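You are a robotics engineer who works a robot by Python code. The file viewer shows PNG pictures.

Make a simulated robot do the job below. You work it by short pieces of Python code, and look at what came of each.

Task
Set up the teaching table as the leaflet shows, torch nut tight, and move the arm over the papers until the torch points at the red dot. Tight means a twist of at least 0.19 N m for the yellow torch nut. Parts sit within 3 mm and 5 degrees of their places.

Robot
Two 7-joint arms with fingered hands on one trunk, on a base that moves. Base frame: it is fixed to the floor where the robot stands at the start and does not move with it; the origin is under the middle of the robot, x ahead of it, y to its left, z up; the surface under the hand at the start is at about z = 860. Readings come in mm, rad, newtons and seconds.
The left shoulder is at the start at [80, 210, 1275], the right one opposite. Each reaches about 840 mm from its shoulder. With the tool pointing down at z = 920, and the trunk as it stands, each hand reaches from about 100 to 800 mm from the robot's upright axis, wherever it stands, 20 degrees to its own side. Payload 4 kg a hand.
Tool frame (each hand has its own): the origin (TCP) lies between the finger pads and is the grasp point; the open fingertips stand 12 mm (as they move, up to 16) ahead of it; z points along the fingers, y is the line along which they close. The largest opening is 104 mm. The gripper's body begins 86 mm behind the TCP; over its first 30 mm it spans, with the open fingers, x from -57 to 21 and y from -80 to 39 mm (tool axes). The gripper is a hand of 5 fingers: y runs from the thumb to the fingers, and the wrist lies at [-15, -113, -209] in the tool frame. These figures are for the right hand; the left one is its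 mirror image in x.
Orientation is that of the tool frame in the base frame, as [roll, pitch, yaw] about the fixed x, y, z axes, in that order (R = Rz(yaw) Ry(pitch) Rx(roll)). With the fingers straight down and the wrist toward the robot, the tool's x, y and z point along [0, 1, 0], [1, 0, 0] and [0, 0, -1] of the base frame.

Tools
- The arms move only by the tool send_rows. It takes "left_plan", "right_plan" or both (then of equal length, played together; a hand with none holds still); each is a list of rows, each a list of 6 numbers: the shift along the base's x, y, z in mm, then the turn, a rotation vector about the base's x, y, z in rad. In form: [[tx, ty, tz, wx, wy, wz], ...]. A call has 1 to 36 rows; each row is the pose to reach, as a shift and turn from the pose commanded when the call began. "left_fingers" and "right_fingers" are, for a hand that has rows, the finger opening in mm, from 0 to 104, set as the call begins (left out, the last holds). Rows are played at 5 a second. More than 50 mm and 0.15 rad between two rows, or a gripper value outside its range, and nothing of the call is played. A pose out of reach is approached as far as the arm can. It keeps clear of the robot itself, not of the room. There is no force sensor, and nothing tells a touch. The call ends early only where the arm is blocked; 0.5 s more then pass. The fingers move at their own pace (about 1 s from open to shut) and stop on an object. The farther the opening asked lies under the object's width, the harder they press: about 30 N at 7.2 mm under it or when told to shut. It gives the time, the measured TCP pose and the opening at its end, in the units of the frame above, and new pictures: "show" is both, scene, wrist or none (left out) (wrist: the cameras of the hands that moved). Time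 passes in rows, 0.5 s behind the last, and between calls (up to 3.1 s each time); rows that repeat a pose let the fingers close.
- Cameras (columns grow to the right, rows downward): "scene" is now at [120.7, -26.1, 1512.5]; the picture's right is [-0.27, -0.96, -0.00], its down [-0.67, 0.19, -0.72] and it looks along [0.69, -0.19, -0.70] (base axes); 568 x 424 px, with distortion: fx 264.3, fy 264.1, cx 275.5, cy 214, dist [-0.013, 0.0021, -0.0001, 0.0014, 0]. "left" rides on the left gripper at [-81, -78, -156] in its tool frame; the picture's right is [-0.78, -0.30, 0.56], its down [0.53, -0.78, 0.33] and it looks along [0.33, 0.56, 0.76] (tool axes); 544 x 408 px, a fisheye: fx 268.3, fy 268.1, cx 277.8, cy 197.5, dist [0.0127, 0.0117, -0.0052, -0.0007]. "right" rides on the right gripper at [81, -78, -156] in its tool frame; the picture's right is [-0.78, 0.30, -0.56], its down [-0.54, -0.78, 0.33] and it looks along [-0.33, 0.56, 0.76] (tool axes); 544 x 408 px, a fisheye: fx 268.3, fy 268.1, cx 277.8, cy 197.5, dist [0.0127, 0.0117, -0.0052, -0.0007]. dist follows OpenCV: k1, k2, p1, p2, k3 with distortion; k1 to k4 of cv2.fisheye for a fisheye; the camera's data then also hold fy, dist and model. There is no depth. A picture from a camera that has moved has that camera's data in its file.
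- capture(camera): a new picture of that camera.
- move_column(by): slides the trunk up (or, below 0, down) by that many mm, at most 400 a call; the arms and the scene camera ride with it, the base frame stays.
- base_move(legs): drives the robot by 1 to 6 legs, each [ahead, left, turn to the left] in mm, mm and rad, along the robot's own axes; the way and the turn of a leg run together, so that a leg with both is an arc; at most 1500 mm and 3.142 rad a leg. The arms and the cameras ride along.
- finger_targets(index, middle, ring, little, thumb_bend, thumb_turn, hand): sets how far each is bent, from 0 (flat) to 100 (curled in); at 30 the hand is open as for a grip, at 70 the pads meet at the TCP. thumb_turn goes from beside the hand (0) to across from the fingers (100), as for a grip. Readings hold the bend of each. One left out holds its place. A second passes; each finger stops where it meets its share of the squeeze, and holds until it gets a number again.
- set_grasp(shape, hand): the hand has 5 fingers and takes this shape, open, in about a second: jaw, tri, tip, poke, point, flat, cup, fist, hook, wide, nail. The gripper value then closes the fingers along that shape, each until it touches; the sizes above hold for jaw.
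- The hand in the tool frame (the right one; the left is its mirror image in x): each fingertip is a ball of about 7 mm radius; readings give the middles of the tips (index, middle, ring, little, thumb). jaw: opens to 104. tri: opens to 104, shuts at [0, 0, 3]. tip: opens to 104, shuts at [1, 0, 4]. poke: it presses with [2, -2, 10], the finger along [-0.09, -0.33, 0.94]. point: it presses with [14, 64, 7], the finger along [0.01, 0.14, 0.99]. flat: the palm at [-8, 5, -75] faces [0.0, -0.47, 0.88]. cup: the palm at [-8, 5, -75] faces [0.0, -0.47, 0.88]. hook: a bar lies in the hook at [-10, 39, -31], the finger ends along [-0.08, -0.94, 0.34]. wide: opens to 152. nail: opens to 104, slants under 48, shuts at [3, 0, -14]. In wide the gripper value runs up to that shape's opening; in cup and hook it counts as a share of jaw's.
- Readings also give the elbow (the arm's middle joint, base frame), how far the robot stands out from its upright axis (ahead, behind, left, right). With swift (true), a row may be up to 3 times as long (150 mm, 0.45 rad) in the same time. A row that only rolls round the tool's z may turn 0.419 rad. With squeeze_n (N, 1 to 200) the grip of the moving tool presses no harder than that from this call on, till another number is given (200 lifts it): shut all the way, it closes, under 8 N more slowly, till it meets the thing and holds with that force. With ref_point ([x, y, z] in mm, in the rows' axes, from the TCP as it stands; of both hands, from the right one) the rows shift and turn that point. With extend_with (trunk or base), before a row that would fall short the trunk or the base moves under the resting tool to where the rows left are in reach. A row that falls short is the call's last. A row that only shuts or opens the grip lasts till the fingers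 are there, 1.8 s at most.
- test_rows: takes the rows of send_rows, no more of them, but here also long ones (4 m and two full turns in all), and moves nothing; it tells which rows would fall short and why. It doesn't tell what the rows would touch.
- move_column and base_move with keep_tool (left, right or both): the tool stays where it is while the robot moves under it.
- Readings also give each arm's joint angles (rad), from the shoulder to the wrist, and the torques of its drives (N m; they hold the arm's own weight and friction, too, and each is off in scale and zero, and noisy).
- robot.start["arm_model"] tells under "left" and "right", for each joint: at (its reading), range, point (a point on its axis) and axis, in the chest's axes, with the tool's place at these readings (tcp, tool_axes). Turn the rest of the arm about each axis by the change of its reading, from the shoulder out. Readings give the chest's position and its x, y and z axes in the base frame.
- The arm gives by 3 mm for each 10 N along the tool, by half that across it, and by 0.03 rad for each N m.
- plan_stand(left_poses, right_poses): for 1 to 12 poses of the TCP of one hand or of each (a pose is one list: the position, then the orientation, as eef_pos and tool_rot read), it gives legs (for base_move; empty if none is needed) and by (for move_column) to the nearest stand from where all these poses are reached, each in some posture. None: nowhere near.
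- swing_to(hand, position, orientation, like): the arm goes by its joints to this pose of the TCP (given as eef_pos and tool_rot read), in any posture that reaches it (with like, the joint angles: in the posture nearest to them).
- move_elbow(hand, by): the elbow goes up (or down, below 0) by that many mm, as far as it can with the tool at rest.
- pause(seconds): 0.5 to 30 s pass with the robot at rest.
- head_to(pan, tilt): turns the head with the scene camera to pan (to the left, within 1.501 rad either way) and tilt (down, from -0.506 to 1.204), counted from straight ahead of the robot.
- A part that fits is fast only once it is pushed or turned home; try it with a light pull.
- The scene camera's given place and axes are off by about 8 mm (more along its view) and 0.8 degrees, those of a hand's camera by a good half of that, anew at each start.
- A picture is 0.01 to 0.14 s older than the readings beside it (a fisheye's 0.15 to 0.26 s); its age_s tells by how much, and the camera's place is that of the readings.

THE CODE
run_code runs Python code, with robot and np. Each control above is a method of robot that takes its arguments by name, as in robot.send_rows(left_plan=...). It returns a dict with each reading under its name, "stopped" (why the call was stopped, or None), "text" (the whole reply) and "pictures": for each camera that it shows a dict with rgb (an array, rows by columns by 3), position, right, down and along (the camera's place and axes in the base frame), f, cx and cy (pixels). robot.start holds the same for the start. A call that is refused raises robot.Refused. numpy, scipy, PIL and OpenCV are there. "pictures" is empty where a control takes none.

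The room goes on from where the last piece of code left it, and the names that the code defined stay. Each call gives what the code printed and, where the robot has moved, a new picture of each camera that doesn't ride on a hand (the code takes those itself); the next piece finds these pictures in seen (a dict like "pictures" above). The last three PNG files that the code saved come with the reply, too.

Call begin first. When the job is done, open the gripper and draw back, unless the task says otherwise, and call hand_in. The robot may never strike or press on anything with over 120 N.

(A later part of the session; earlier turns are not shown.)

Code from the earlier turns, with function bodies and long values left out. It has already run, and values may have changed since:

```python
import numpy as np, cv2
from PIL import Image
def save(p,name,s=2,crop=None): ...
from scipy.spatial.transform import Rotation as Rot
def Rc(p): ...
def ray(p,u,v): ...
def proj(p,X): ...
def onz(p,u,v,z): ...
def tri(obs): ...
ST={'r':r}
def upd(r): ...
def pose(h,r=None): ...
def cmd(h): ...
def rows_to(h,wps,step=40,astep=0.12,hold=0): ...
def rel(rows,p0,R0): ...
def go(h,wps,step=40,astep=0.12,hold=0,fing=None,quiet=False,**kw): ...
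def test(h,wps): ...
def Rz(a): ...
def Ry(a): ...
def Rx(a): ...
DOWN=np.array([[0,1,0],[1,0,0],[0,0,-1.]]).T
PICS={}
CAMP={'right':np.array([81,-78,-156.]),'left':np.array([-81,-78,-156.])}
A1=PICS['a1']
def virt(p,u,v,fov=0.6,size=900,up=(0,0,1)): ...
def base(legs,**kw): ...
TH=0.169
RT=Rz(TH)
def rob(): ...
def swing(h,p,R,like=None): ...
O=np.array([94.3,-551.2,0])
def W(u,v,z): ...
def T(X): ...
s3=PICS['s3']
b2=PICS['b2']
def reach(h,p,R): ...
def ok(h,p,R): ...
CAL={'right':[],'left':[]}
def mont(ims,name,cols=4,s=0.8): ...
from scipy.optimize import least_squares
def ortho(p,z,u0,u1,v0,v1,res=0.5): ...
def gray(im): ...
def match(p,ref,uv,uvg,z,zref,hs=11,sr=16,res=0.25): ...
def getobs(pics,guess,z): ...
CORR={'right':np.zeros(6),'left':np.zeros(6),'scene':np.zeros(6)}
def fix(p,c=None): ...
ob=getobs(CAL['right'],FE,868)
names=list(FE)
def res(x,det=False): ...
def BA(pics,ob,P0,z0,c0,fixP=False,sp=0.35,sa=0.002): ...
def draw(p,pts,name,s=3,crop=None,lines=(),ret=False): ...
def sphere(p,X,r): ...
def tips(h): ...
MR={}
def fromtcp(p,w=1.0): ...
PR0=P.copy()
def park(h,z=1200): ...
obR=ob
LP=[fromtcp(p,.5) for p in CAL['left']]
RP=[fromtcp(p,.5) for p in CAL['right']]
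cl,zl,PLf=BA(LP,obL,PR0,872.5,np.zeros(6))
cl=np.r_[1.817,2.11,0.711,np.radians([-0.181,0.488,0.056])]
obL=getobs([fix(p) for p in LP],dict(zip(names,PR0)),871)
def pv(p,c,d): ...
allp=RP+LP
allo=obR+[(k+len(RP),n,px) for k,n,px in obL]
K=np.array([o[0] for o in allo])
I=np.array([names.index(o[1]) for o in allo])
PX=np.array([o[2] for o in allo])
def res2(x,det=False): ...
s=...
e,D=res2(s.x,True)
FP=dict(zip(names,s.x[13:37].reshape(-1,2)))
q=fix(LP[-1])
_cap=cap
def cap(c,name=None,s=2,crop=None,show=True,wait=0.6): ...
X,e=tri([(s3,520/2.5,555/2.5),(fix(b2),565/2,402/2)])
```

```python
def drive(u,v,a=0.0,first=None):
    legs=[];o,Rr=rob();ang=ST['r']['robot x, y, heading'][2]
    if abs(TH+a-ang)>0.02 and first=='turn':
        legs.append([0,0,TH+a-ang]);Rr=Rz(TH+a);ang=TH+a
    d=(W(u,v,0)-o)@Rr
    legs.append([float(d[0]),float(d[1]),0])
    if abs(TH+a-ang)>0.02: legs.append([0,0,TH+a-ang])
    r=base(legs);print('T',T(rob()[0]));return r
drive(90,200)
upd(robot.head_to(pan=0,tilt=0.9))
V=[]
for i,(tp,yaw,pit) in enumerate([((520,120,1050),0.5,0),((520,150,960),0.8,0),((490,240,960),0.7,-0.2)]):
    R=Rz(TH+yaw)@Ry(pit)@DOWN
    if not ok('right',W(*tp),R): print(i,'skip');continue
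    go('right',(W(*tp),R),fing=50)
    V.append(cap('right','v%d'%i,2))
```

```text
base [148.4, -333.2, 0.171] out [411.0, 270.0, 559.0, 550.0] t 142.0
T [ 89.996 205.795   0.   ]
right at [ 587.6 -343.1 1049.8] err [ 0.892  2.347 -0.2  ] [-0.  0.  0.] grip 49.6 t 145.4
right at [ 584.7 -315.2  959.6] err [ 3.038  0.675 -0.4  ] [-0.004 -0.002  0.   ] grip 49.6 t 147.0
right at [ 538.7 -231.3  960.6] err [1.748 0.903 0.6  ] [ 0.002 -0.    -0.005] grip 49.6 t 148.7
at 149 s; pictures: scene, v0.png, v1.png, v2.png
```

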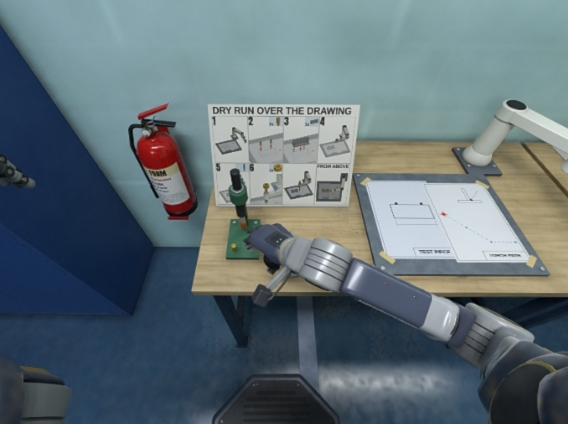

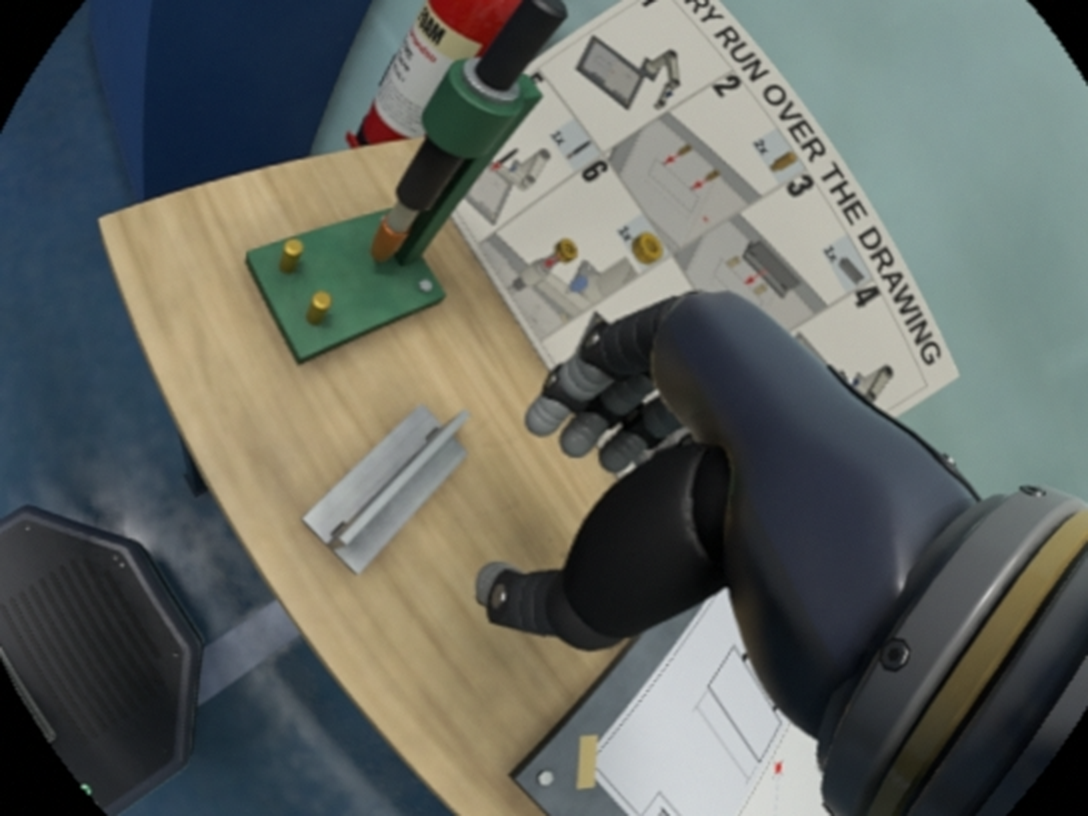

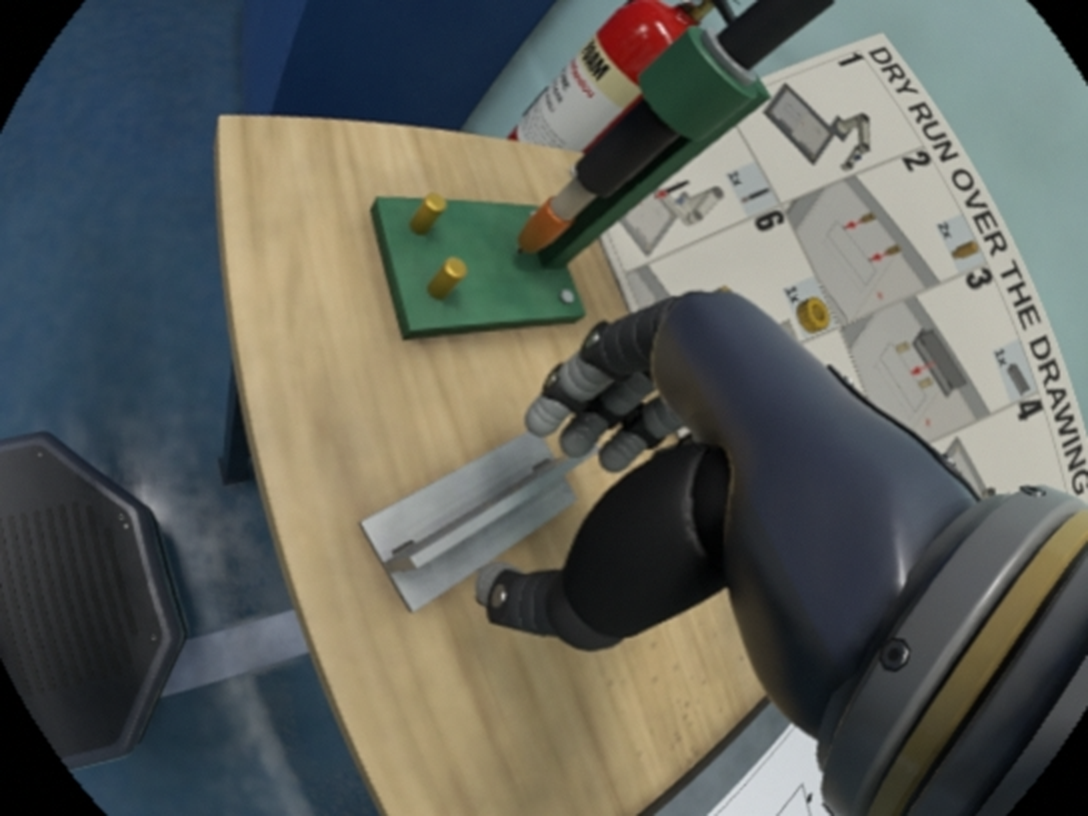

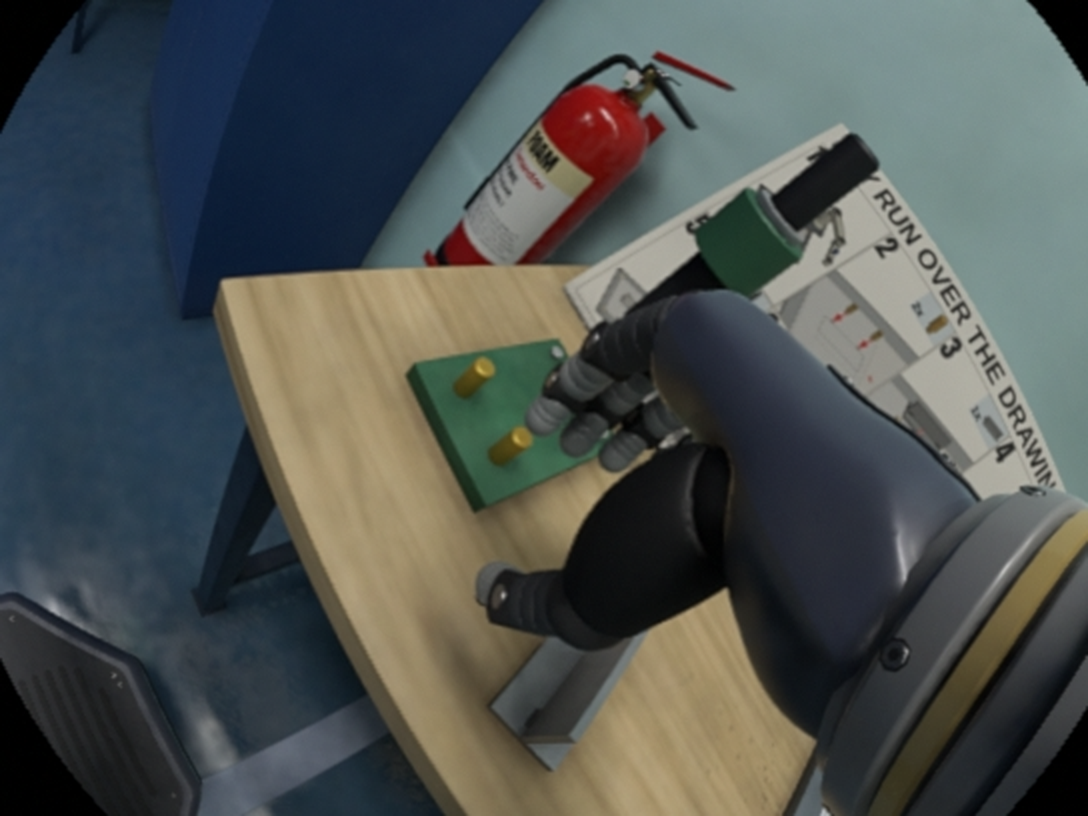

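```python
v0,v1,v2=V
def tr(name,*a,s=2):
    X,e=tri([(p,x/s-.5+.5/s,y/s-.5+.5/s) for p,x,y in a]);print(name,T(X),np.round(np.abs(e).max(),1));return T(X)
tr('pinA top',(v0,294,247),(v1,435,203),(v2,484,367))
tr('pinB top',(v0,321,301),(v1,456,267),(v2,522,437))
tr('stand FL',(v0,247,254),(v1,377,197),(v2,413,364))
tr('stand FR',(v0,300,358),(v1,407,332),(v2,485,504))
tr('stand BR',(v0,444,294),(v1,584,314))
tr('table corner',(v0,99,218),(v1,220,115),(v2,221,280))
tr('T FL',(v0,304,518),(v1,361,523),(v2,491,706))
tr('T FR',(v0,358,572),(v1,413,611),(v2,551,769))
tr('T BL',(v0,421,405),(v1,528,432))
tr('T BR',(v0,467,453),(v1,577,499))
tr('T topF',(v0,344,541),(v1,414,563),(v2,571,738))
tr('torch top',(v0,549,6),(v2,865,150))
tr('ring',(v0,492,78),(v1,731,56),(v2,785,213))
tr('tip',(v0,380,262),(v1,523,249))
tr('leaf TL',(v1,883,35),(v2,842,124))
tr('leaf TR',(v0,959,376),(fix(fromtcp(A1,.5)),930/1.25,355/1.25))
save(v1,'c.png',7,(180,0,420,180));save(v2,'c2.png',8,(195,160,315,265))
```

```text
pinA top [564.579 320.611 896.923] 0.4
pinB top [562.241 275.657 899.517] 1.2
stand FL [541.798 342.741 871.627] 1.0
stand FR [540.132 254.334 871.493] 0.7
stand BR [665.346 252.519 876.436] 0.4
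table corner [453.052 423.142 858.966] 0.7
T FL [489.595 164.094 862.055] 0.1
T FR [499.834 116.561 860.974] 0.8
T BL [615.958 189.89  841.32 ] 0.0
T BR [607.485 140.911 875.786] 0.2
T topF [494.625 140.007 899.835] 0.7
torch top [ 625.007  296.963 1110.173] 0.9
ring [ 625.514  297.311 1059.791] 1.1
tip [616.186 288.209 897.21 ] 0.7
leaf TL [ 886.45   395.081 1124.096] 0.1
leaf TR [ 850.764  -16.83  1127.783] 0.3
at 149 s; pictures: c.png, c2.png
```

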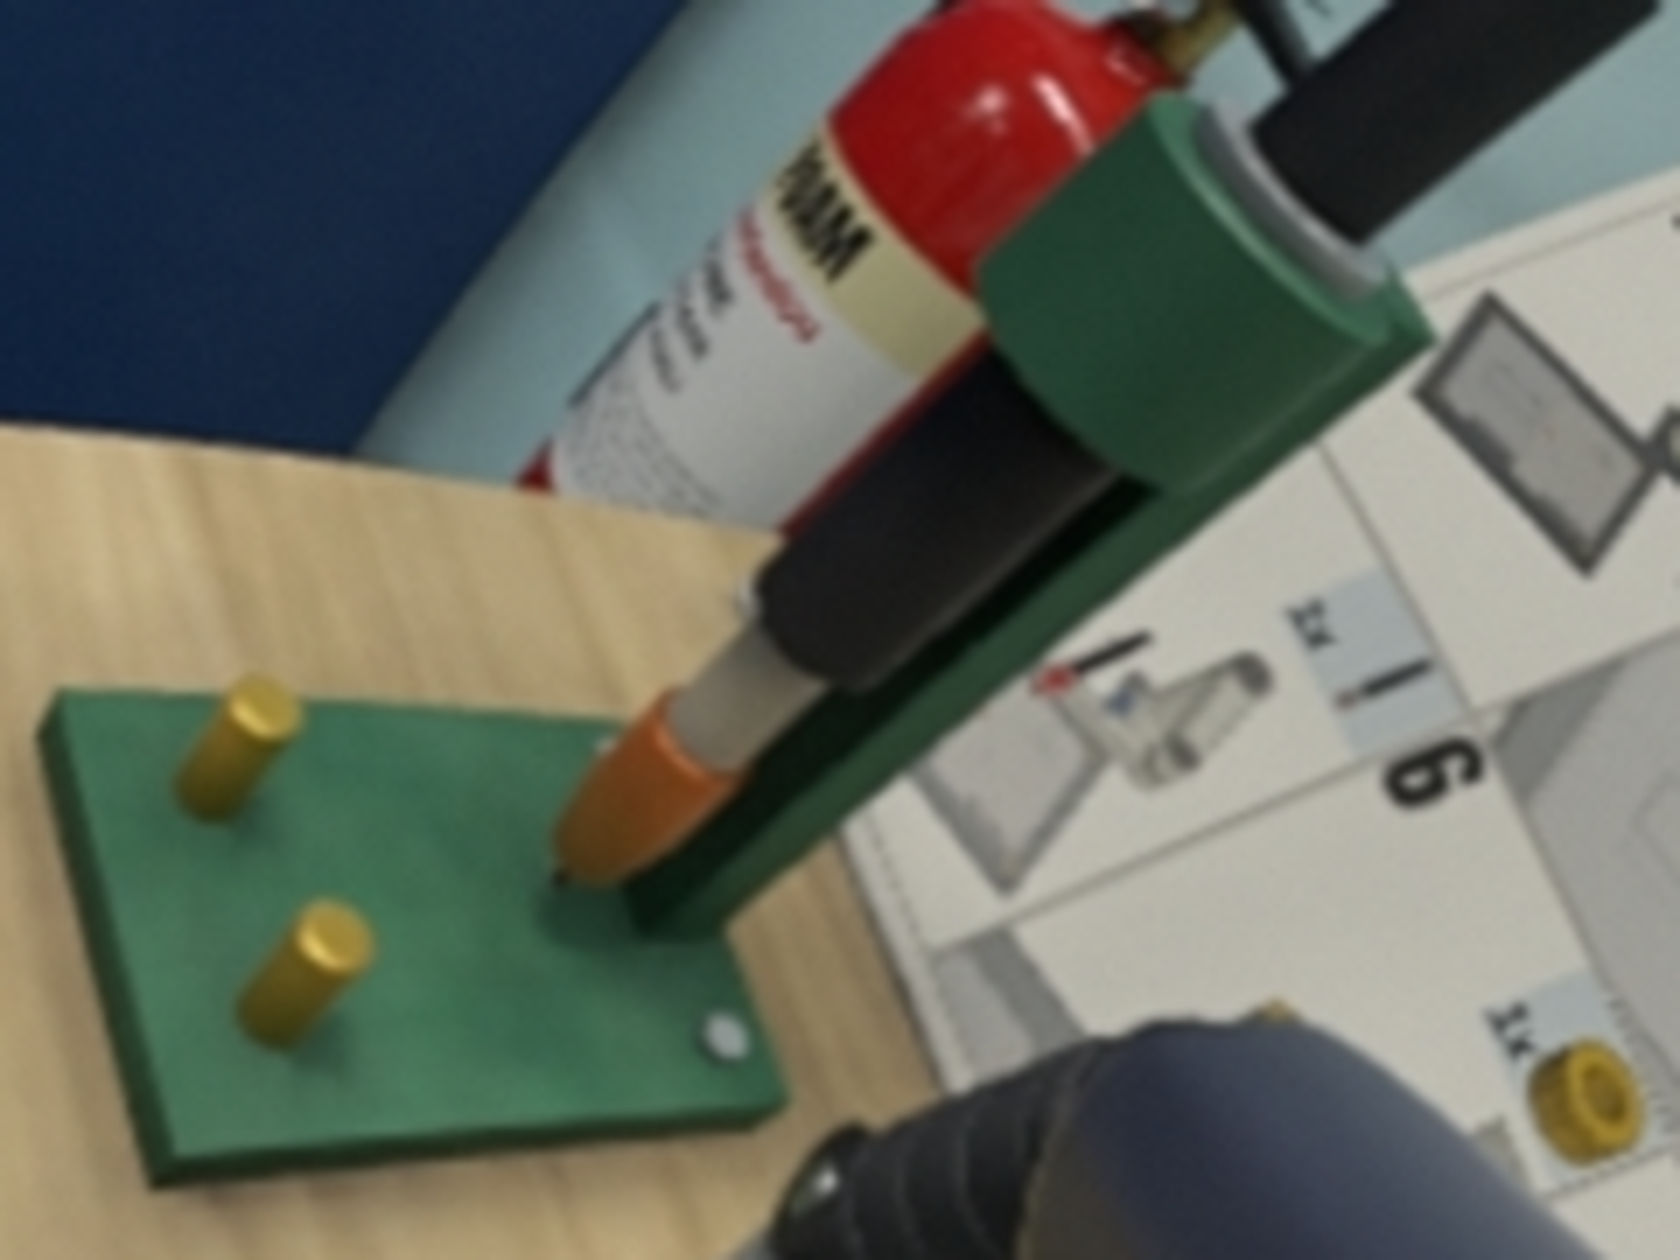

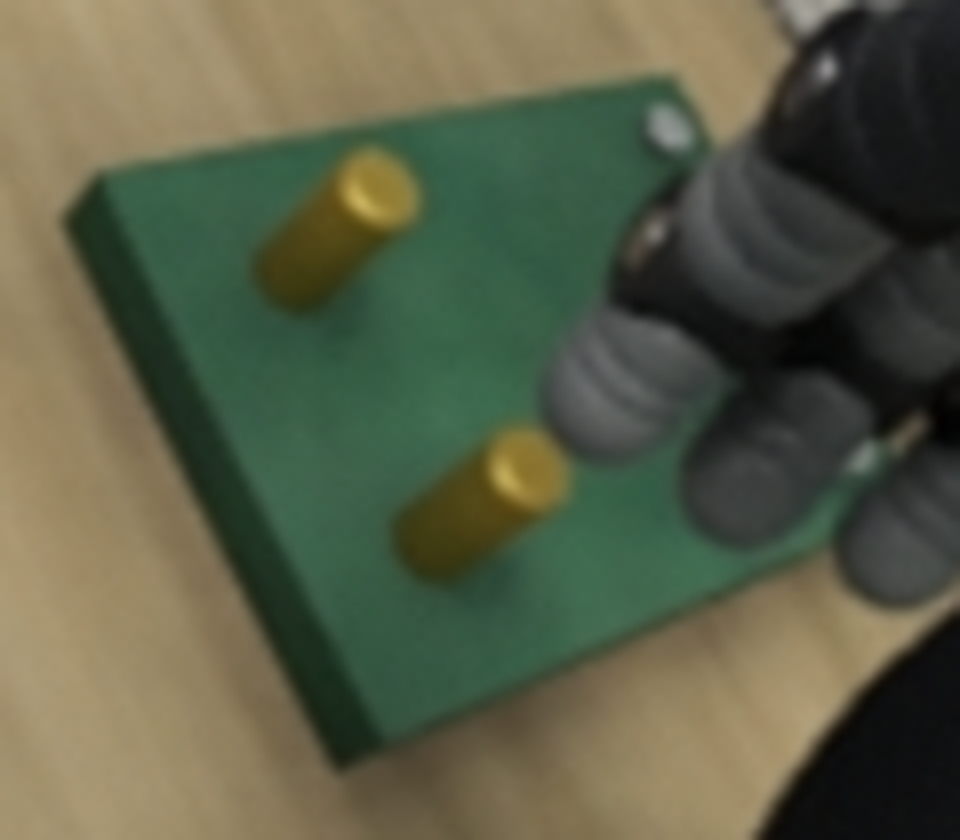

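```python
R=Rz(TH+1.4)@Rx(0.0)@DOWN
go('right',[(W(450,180,1000),Rz(TH+0.7)@DOWN),(W(450,180,1100),Rz(TH+1.5)@DOWN)])
ims=[]
for sh in('tri','tip'):
    r=upd(robot.set_grasp(shape=sh,hand='right'))
    for g in (30,12):
        r=go('right',(None,None),fing=g,hold=5,quiet=True)
        print(sh,g,r['right_grip_width'],r['right_fingertips'],r['right_bend'])
        p=cap('scene',wait=0);t,R=pose('right')
        c=proj(p,t+R@[0,0,-60]).astype(int)
        L=[np.array([t+R@[6,y,z] for z in (10,-130)]) for y in (0,40,60)]+[np.array([t+R@[6,y,z] for y in (-60,60)]) for z in (0,-50,-100)]
        ims.append(draw(p,tips('right'),'',5,(c[0]-70,c[1]-60,c[0]+70,c[1]+60),L,ret=True))
        if g==12: cap('right','h'+sh,4,(180,140,400,360))
mont(ims,'m.png',2,1)
```

```text
right at [ 506.5 -295.7 1101.1] err [-1.114  2.376  1.1  ] [ 0.001  0.    -0.004] grip 49.6 t 152.4
tri 30 27.7 [[8.2, 21.4, 3.9], [-9.0, 22.2, 4.3], [-24.8, -6.9, -55.2], [-36.2, -8.6, -62.0], [0.5, -22.6, 4.1]] [58.0, 58.0, 95.0, 96.0, 60.0, 100.0]
tri 12 10.9 [[8.9, 12.8, 3.4], [-9.3, 12.7, 4.1], [-25.2, -6.8, -56.0], [-36.8, -7.4, -62.7], [-0.1, -14.1, 3.1]] [65.0, 66.0, 95.0, 96.0, 66.0, 100.0]
tip 30 30.3 [[0.0, 21.6, 4.2], [-8.1, -3.8, -47.3], [-25.2, -6.8, -56.0], [-36.8, -7.4, -62.7], [-0.2, -23.3, 2.7]] [58.0, 93.0, 95.0, 96.0, 58.0, 100.0]
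tip 12 10.7 [[1.7, 12.0, 3.6], [-9.0, -3.7, -46.4], [-25.2, -6.8, -56.0], [-36.8, -7.4, -62.7], [0.2, -14.2, 2.5]] [66.0, 93.0, 95.0, 96.0, 67.0, 100.0]
at 164 s; pictures: scene, htri.png, htip.png, m.png
```

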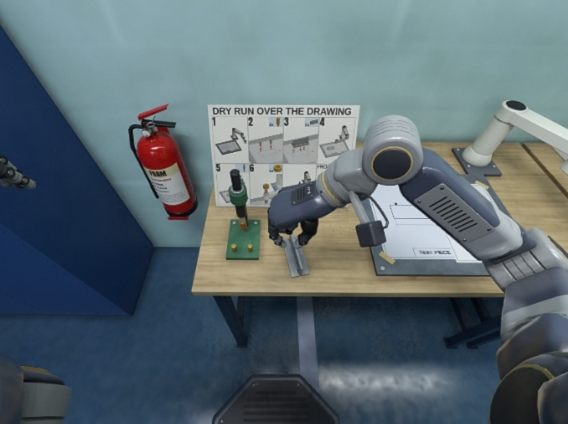

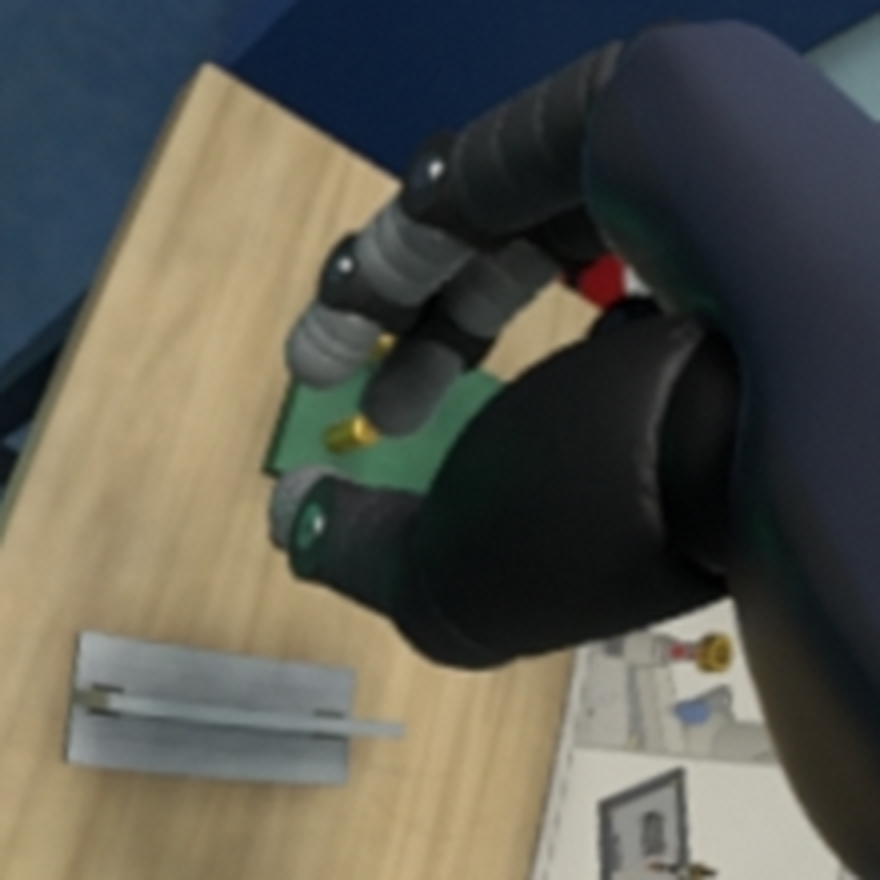

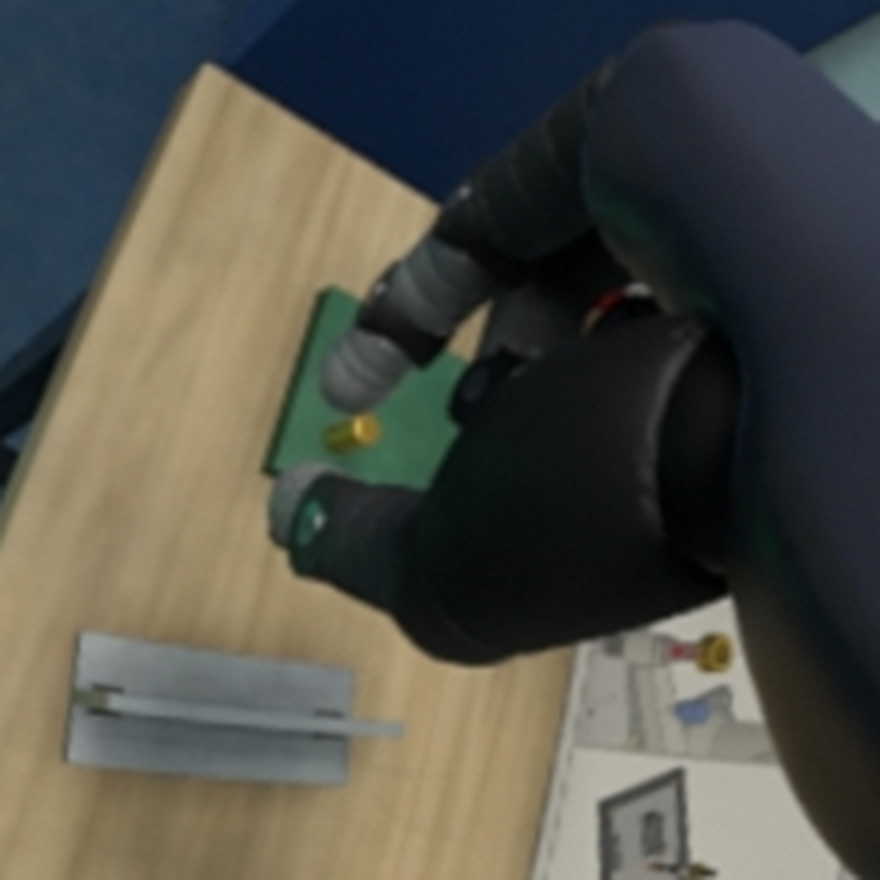

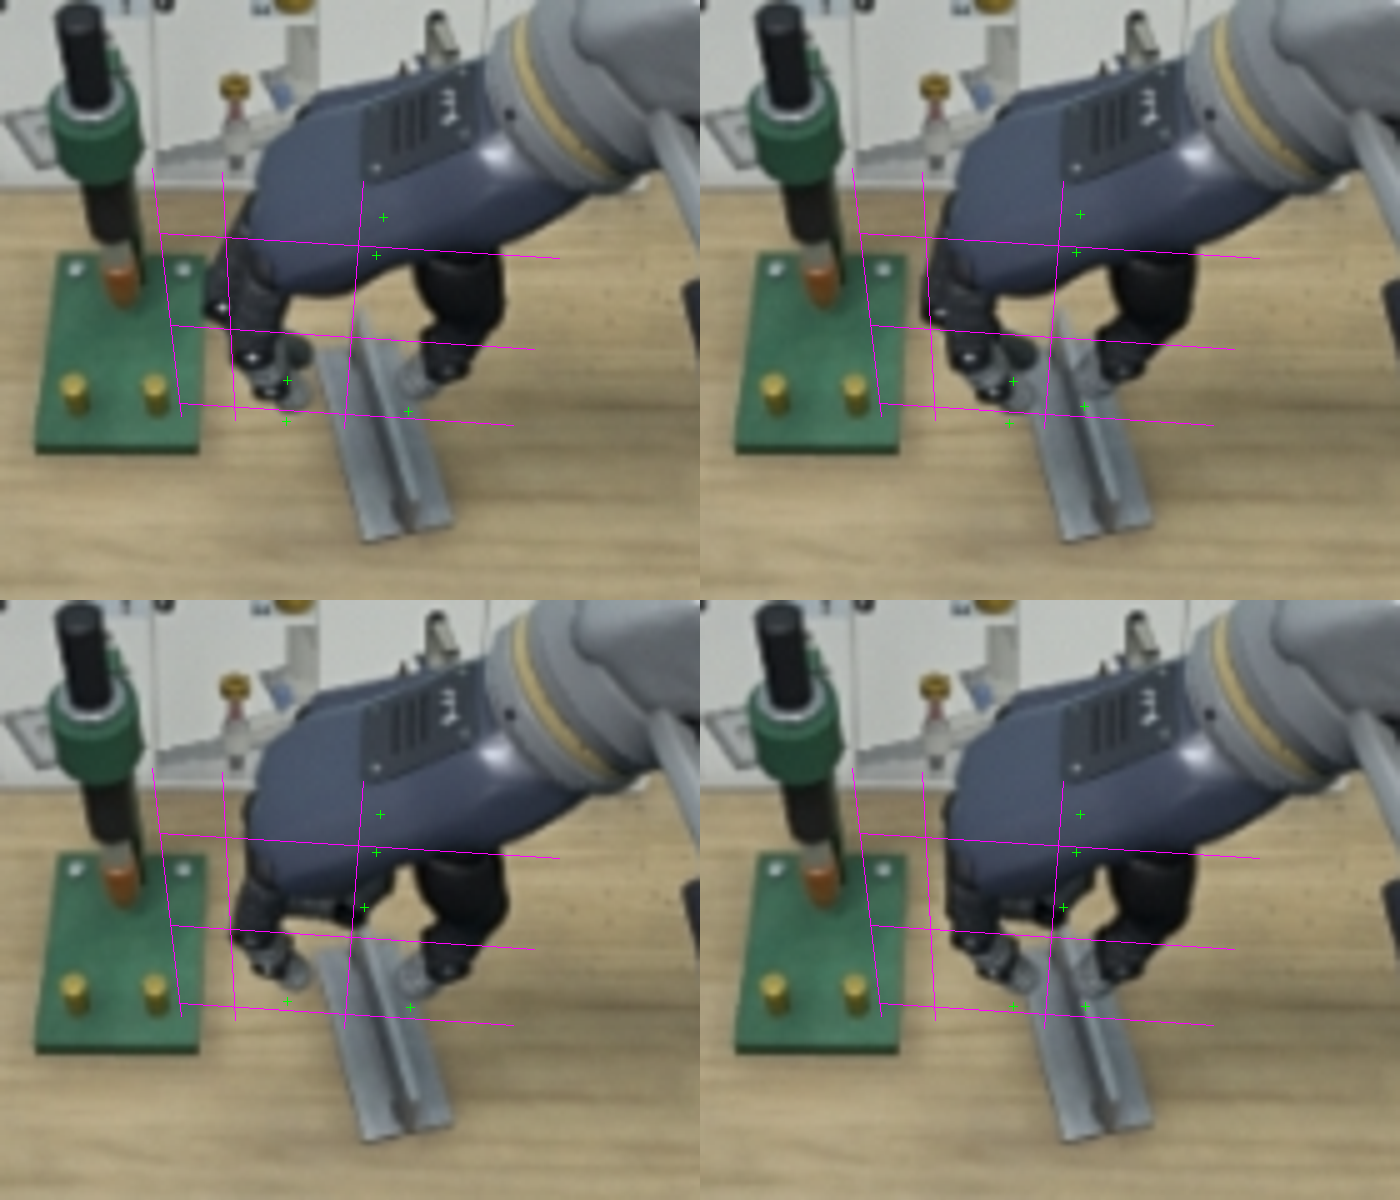

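```python
upd(robot.set_grasp(shape='tri',hand='right'))
go('right',[(W(470,180,1050),Rz(TH+0.5)@DOWN),(W(480,240,980),Rz(TH-0.2)@DOWN)],fing=30)
print(ST['r']['right_joint angles'],T(ST['r']['right_elbow']))
for tp,yaw in [((563.5,276.5,889),-0.4),((564.6,320.6,889),-1.0),((564.6,320.6,889),-0.8),((733,-177,900),0),((733,-257,900),0),((733,-257,900),-0.4)]:
    print(tp,yaw,reach('right',W(*tp),Rz(TH+yaw)@DOWN))
```

```text
right at [ 527.4 -234.   979.8] err [ 0.306 -0.115 -0.2  ] [-0.007  0.001 -0.005] grip 29.4 t 168.6
[0.042, 0.853, -1.393, 1.822, 0.208, -1.955, 1.576] [ 391.031  -37.099 1090.6  ]
(563.5, 276.5, 889) -0.4 every row is in reach
(564.6, 320.6, 889) -1.0 every row is in reach
(564.6, 320.6, 889) -0.8 every row is in reach
(733, -177, 900) 0 every row is in reach
(733, -257, 900) 0 every row is in reach
(733, -257, 900) -0.4 every row is in reach
at 169 s; pictures: scene
```

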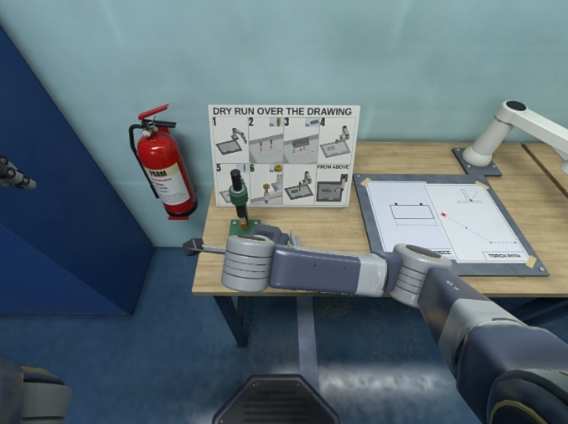

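```python
def cyl(p,C,r,z0,z1,ax=np.array([0,0,1.]),col=(255,0,255)):
    ax=np.asarray(ax,float);a=np.cross(ax,[1,0,0.01]);a/=np.linalg.norm(a);b=np.cross(ax,a)
    t=np.linspace(0,2*np.pi,40)[:,None];c=r*(np.cos(t)*a+np.sin(t)*b)
    C=np.asarray(C,float);d=C+ax*(z0+z1)/2-p['position'];n=np.cross(ax,d);n/=np.linalg.norm(n)
    dd=d-ax*(d@ax);D=np.linalg.norm(dd);sa=min(r/D,1);ca=np.sqrt(1-sa*sa)
    o=[r*(s*ca*n-sa*dd/D) for s in(1,-1)]
    zz=np.linspace(z0,z1,8)[:,None]
    return [(C+ax*z0+c,col),(C+ax*z1+c,col)]+[(C+ax*zz+k,col) for k in o]
def around(p,X,h=40):
    c=proj(p,X).astype(int);return (c[0]-h,c[1]-h,c[0]+h,c[1]+h)
def topfit(p,X,r=5.0):
    pass
PA=np.array([564.6,320.6]);PB=np.array([563.3,276.5])
RB=Rz(TH-0.4)@DOWN
go('right',(W(525,255,925),RB))
w0=cap('right','w0',2)
ims=[]
for p in (v1,v2,w0):
    for Pn in (PA,PB): ims.append(draw(p,[],'',10,around(p,W(*Pn,885),22),cyl(p,W(*Pn,0),6,872,897),ret=True))
mont(ims,'m.png',2,1)
```

```text
right at [ 570.6 -209.9  923.8] err [ 1.67  1.63 -1.2 ] [-0.004 -0.001  0.003] grip 29.4 t 170.1
at 171 s; pictures: scene, w0.png, m.png
```

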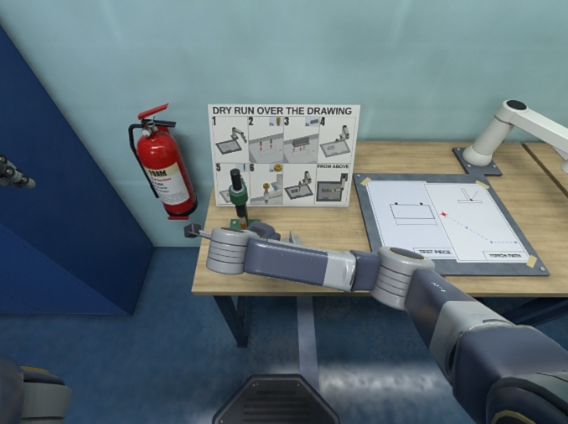

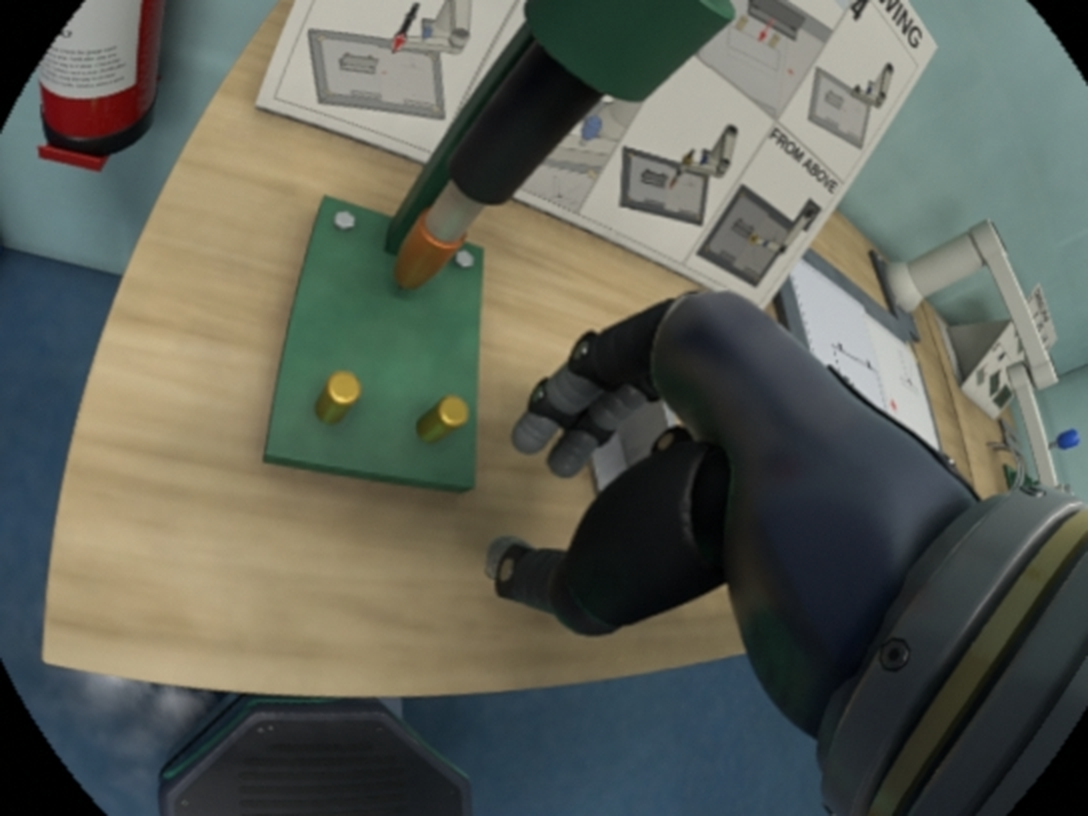

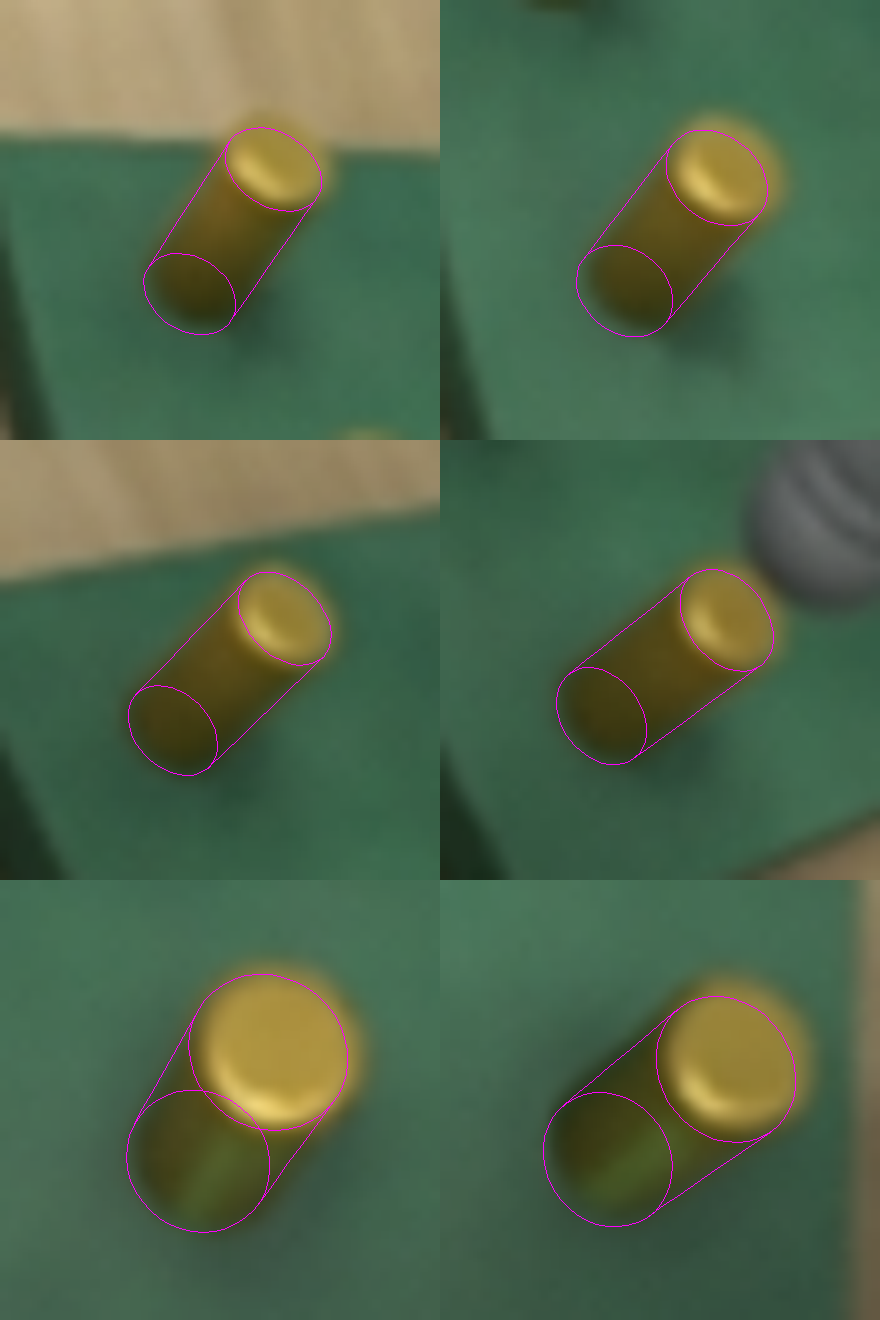

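```python
PA=np.array([564.9,320.4]);PB=np.array([563.9,276.2])
def tcp_of(p):
    pos,Rr=p['raw'];R=Rr@MR[p['cam']].T;return pos-R@CAMP[p['cam']],R
def settle(h,tp,R,n=1,tol=0.5):
    for i in range(n+1):
        p=cap(h,wait=0.5);t,Rm=tcp_of(p);e=tp-t;ea=Rot.from_matrix(R@Rm.T).as_rotvec()
        if i==n or (np.linalg.norm(e)<tol and np.linalg.norm(ea)<0.004): break
        c,Rc_=cmd(h);go(h,(c+e,Rot.from_rotvec(ea*0.8).as_matrix()@Rc_),quiet=True)
    print('settled err',e@RT,ea@RT,'cmd off',(cmd(h)[0]-tp)@RT);return p
def shift(h,d,**kw):
    c,R=cmd(h);return go(h,(c+RT@np.array(d,float),R),**kw)
g=W(*PB,889)-RB@[0,1.5,0]
go('right',(g+[0,0,26],RB),step=15,fing=28)
p=settle('right',g+[0,0,26],RB)
ims=[draw(p,p['tips'],'',5,(180,150,340,320),cyl(p,W(*PB,0),6,872.5,898),ret=True)]
shift('right',[0,0,-26],step=8)
p=settle('right',g,RB)
ims+=[draw(p,p['tips'],'',5,(180,150,340,320),cyl(p,W(*PB,0),6,872.5,898),ret=True)]
mont(ims,'m.png',2,1);save(p,'c.png',2)
```

```text
right at [ 602.2 -181.8  915.8] err [-0.05   1.945  0.8  ] [-0.002 -0.001  0.003] grip 28.1 t 172.2
settled err [-0.381 -0.043  0.782] [-0.005 -0.002  0.004] cmd off [-0.39  -0.988 -0.398]
right at [ 602.  -184.9  889.2] err [-0.032 -0.116  0.598] [ 0.     0.004 -0.001] grip 28.1 t 174.9
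settled err [-1.858 -1.204 -0.426] [-0.005 -0.002  0.004] cmd off [ 0.107  0.776 -0.36 ]
at 177 s; pictures: scene, m.png, c.png
```

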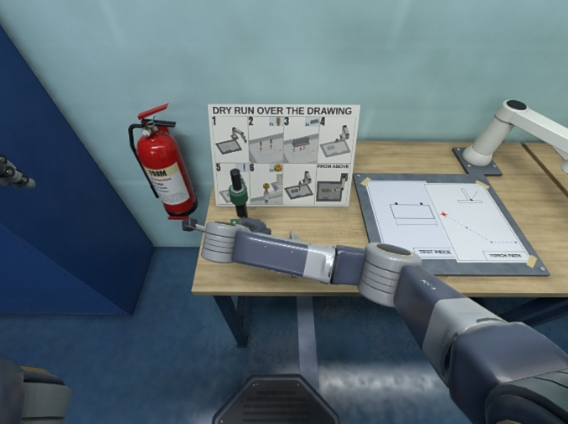

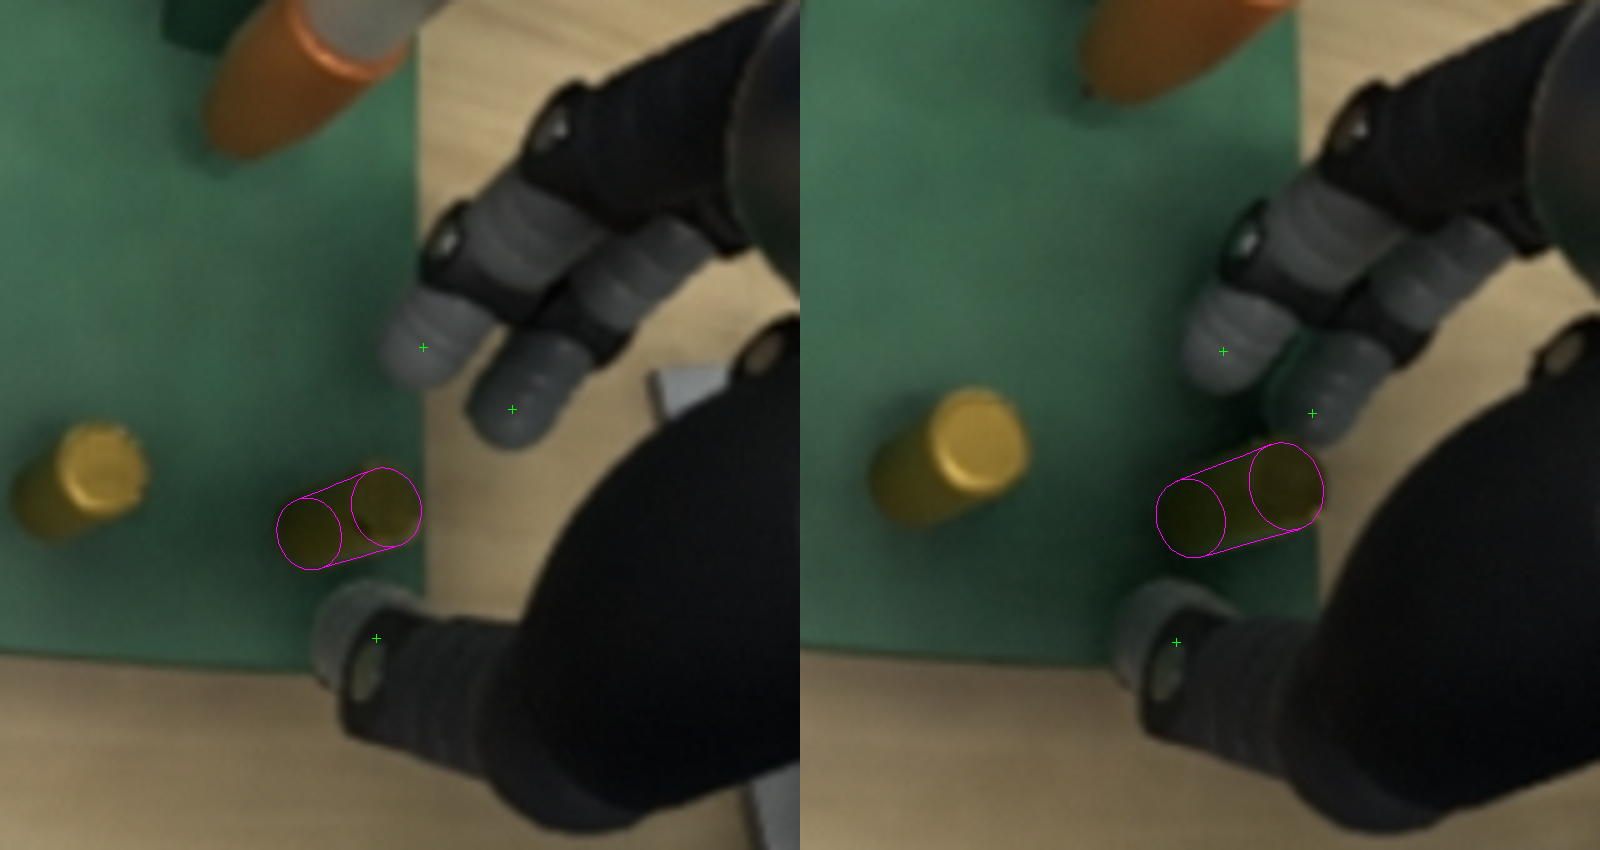

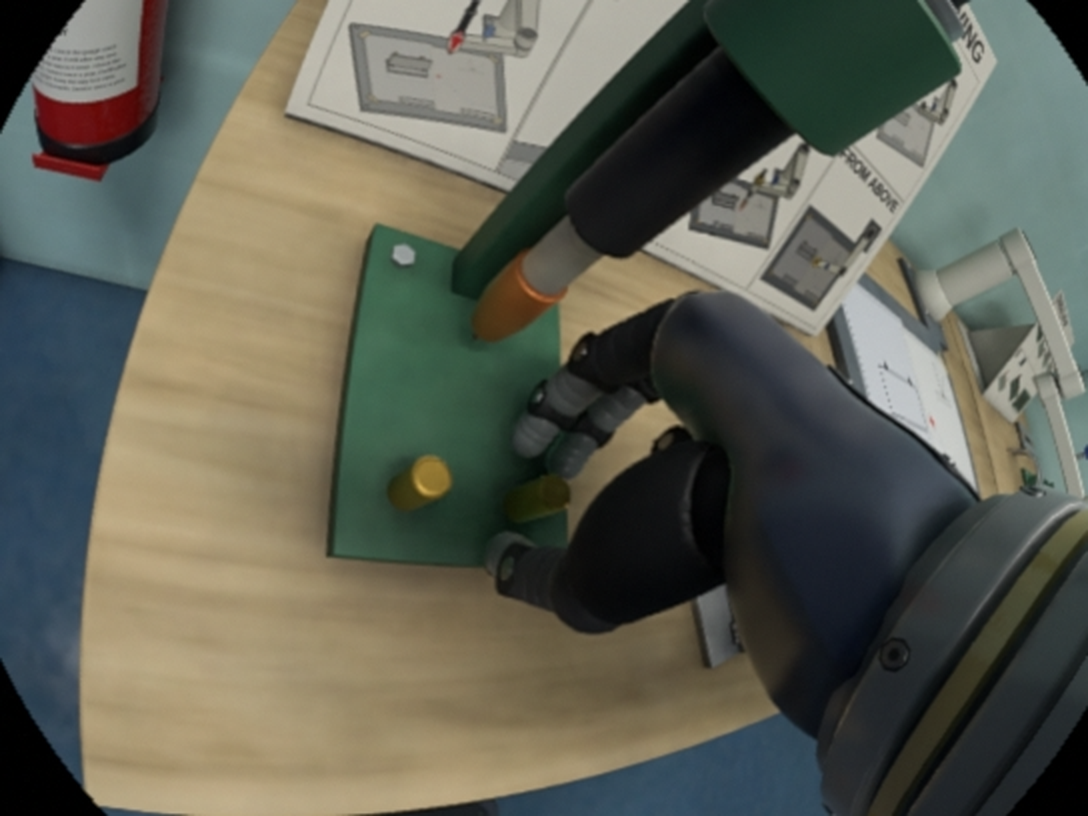

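```python
shift('right',[-1.3,-1.1,0])
p=settle('right',g,RB,n=0)
r=go('right',(None,None),fing=0,hold=6,squeeze_n=12)
print(r['right_fingertips'],r['right_bend'])
p=settle('right',g,RB,n=0)
def bright(im,g=0.6): return (255*(im/255.)**g).astype(np.uint8)
Image.fromarray(bright(draw(p,p['tips'],'',8,(210,180,330,300),cyl(p,W(*PB,0),6,872.5,898),ret=True))).save('c.png')
t,R=tcp_of(p);print('pin in tool',(W(*PB,872.5)-t)@R)
```

```text
right at [ 602.2 -183.7  889.1] err [1.072 0.566 0.46 ] [ 0.006  0.005 -0.004] grip 28.1 t 177.0
settled err [-0.507 -0.225 -0.56 ] [-0.005 -0.002  0.005] cmd off [-1.193 -0.324 -0.36 ]
right at [ 602.1 -183.5  889. ] err [0.972 0.766 0.36 ] [ 0.006  0.005 -0.004] grip 5.7 t 180.1
[[9.4, 8.3, 4.2], [-8.6, 9.6, 3.8], [-25.2, -4.9, -65.4], [-37.0, -5.6, -69.4], [0.4, -10.0, 3.7]] [69.0, 69.0, 100.0, 100.0, 67.0, 100.0]
settled err [-0.511 -0.228 -0.559] [-0.005 -0.002  0.005] cmd off [-1.193 -0.324 -0.36 ]
pin in tool [-0.465  1.184 17.053]
at 181 s; pictures: scene, c.png
```

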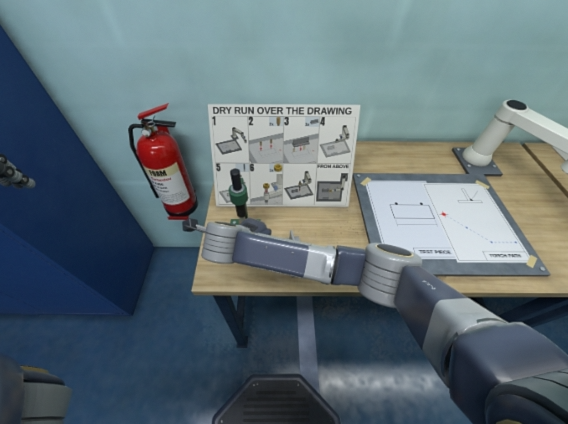

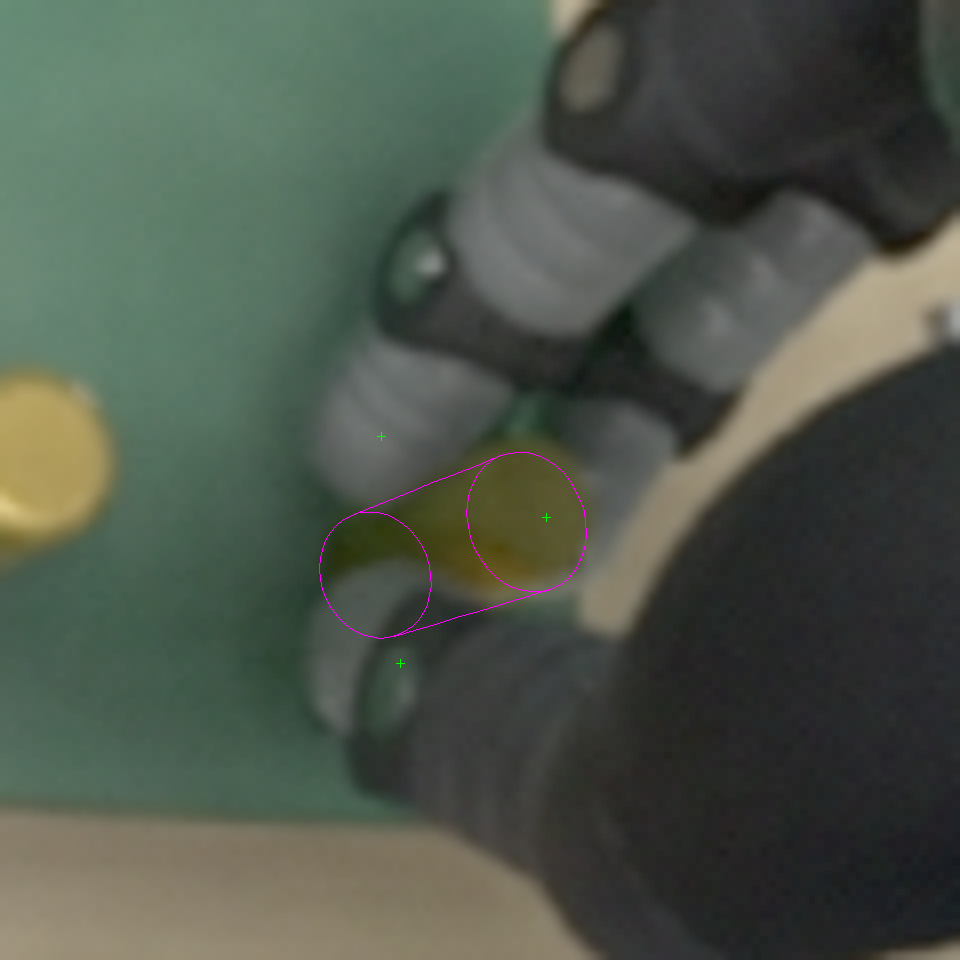

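```python
shift('right',[0,0,18],step=4)
p1=cap('right')
shift('right',[-35,-30,18],step=15)
p2=cap('right')
PIN=np.array([0,1.4,17.])
def heldpin(p,PIN=PIN):
    t,R=tcp_of(p);return cyl(p,t+R@PIN,6,0,25.5,-R[:,2])+cyl(p,t+R@PIN,4,-10,0,-R[:,2],(0,255,255))
mont([bright(draw(p,p['tips'],'',7,(210,180,330,300),heldpin(p),ret=True)) for p in(p1,p2)],'m.png',2,1)
print(ST['r']['right_fingertips'])
```

```text
right at [ 601.2 -184.1  907.3] err [0.072 0.166 0.66 ] [-0.003  0.002 -0.001] grip 5.7 t 181.9
right at [ 571.4 -219.2  925.4] err [-0.273  0.525  0.76 ] [-0.001  0.002 -0.003] grip 3.9 t 183.8
[[8.3, 8.0, 4.5], [-8.6, 9.6, 3.8], [-25.3, -5.4, -65.2], [-36.9, -4.5, -70.5], [0.4, -10.3, 3.6]]
at 184 s; pictures: scene, m.png
```

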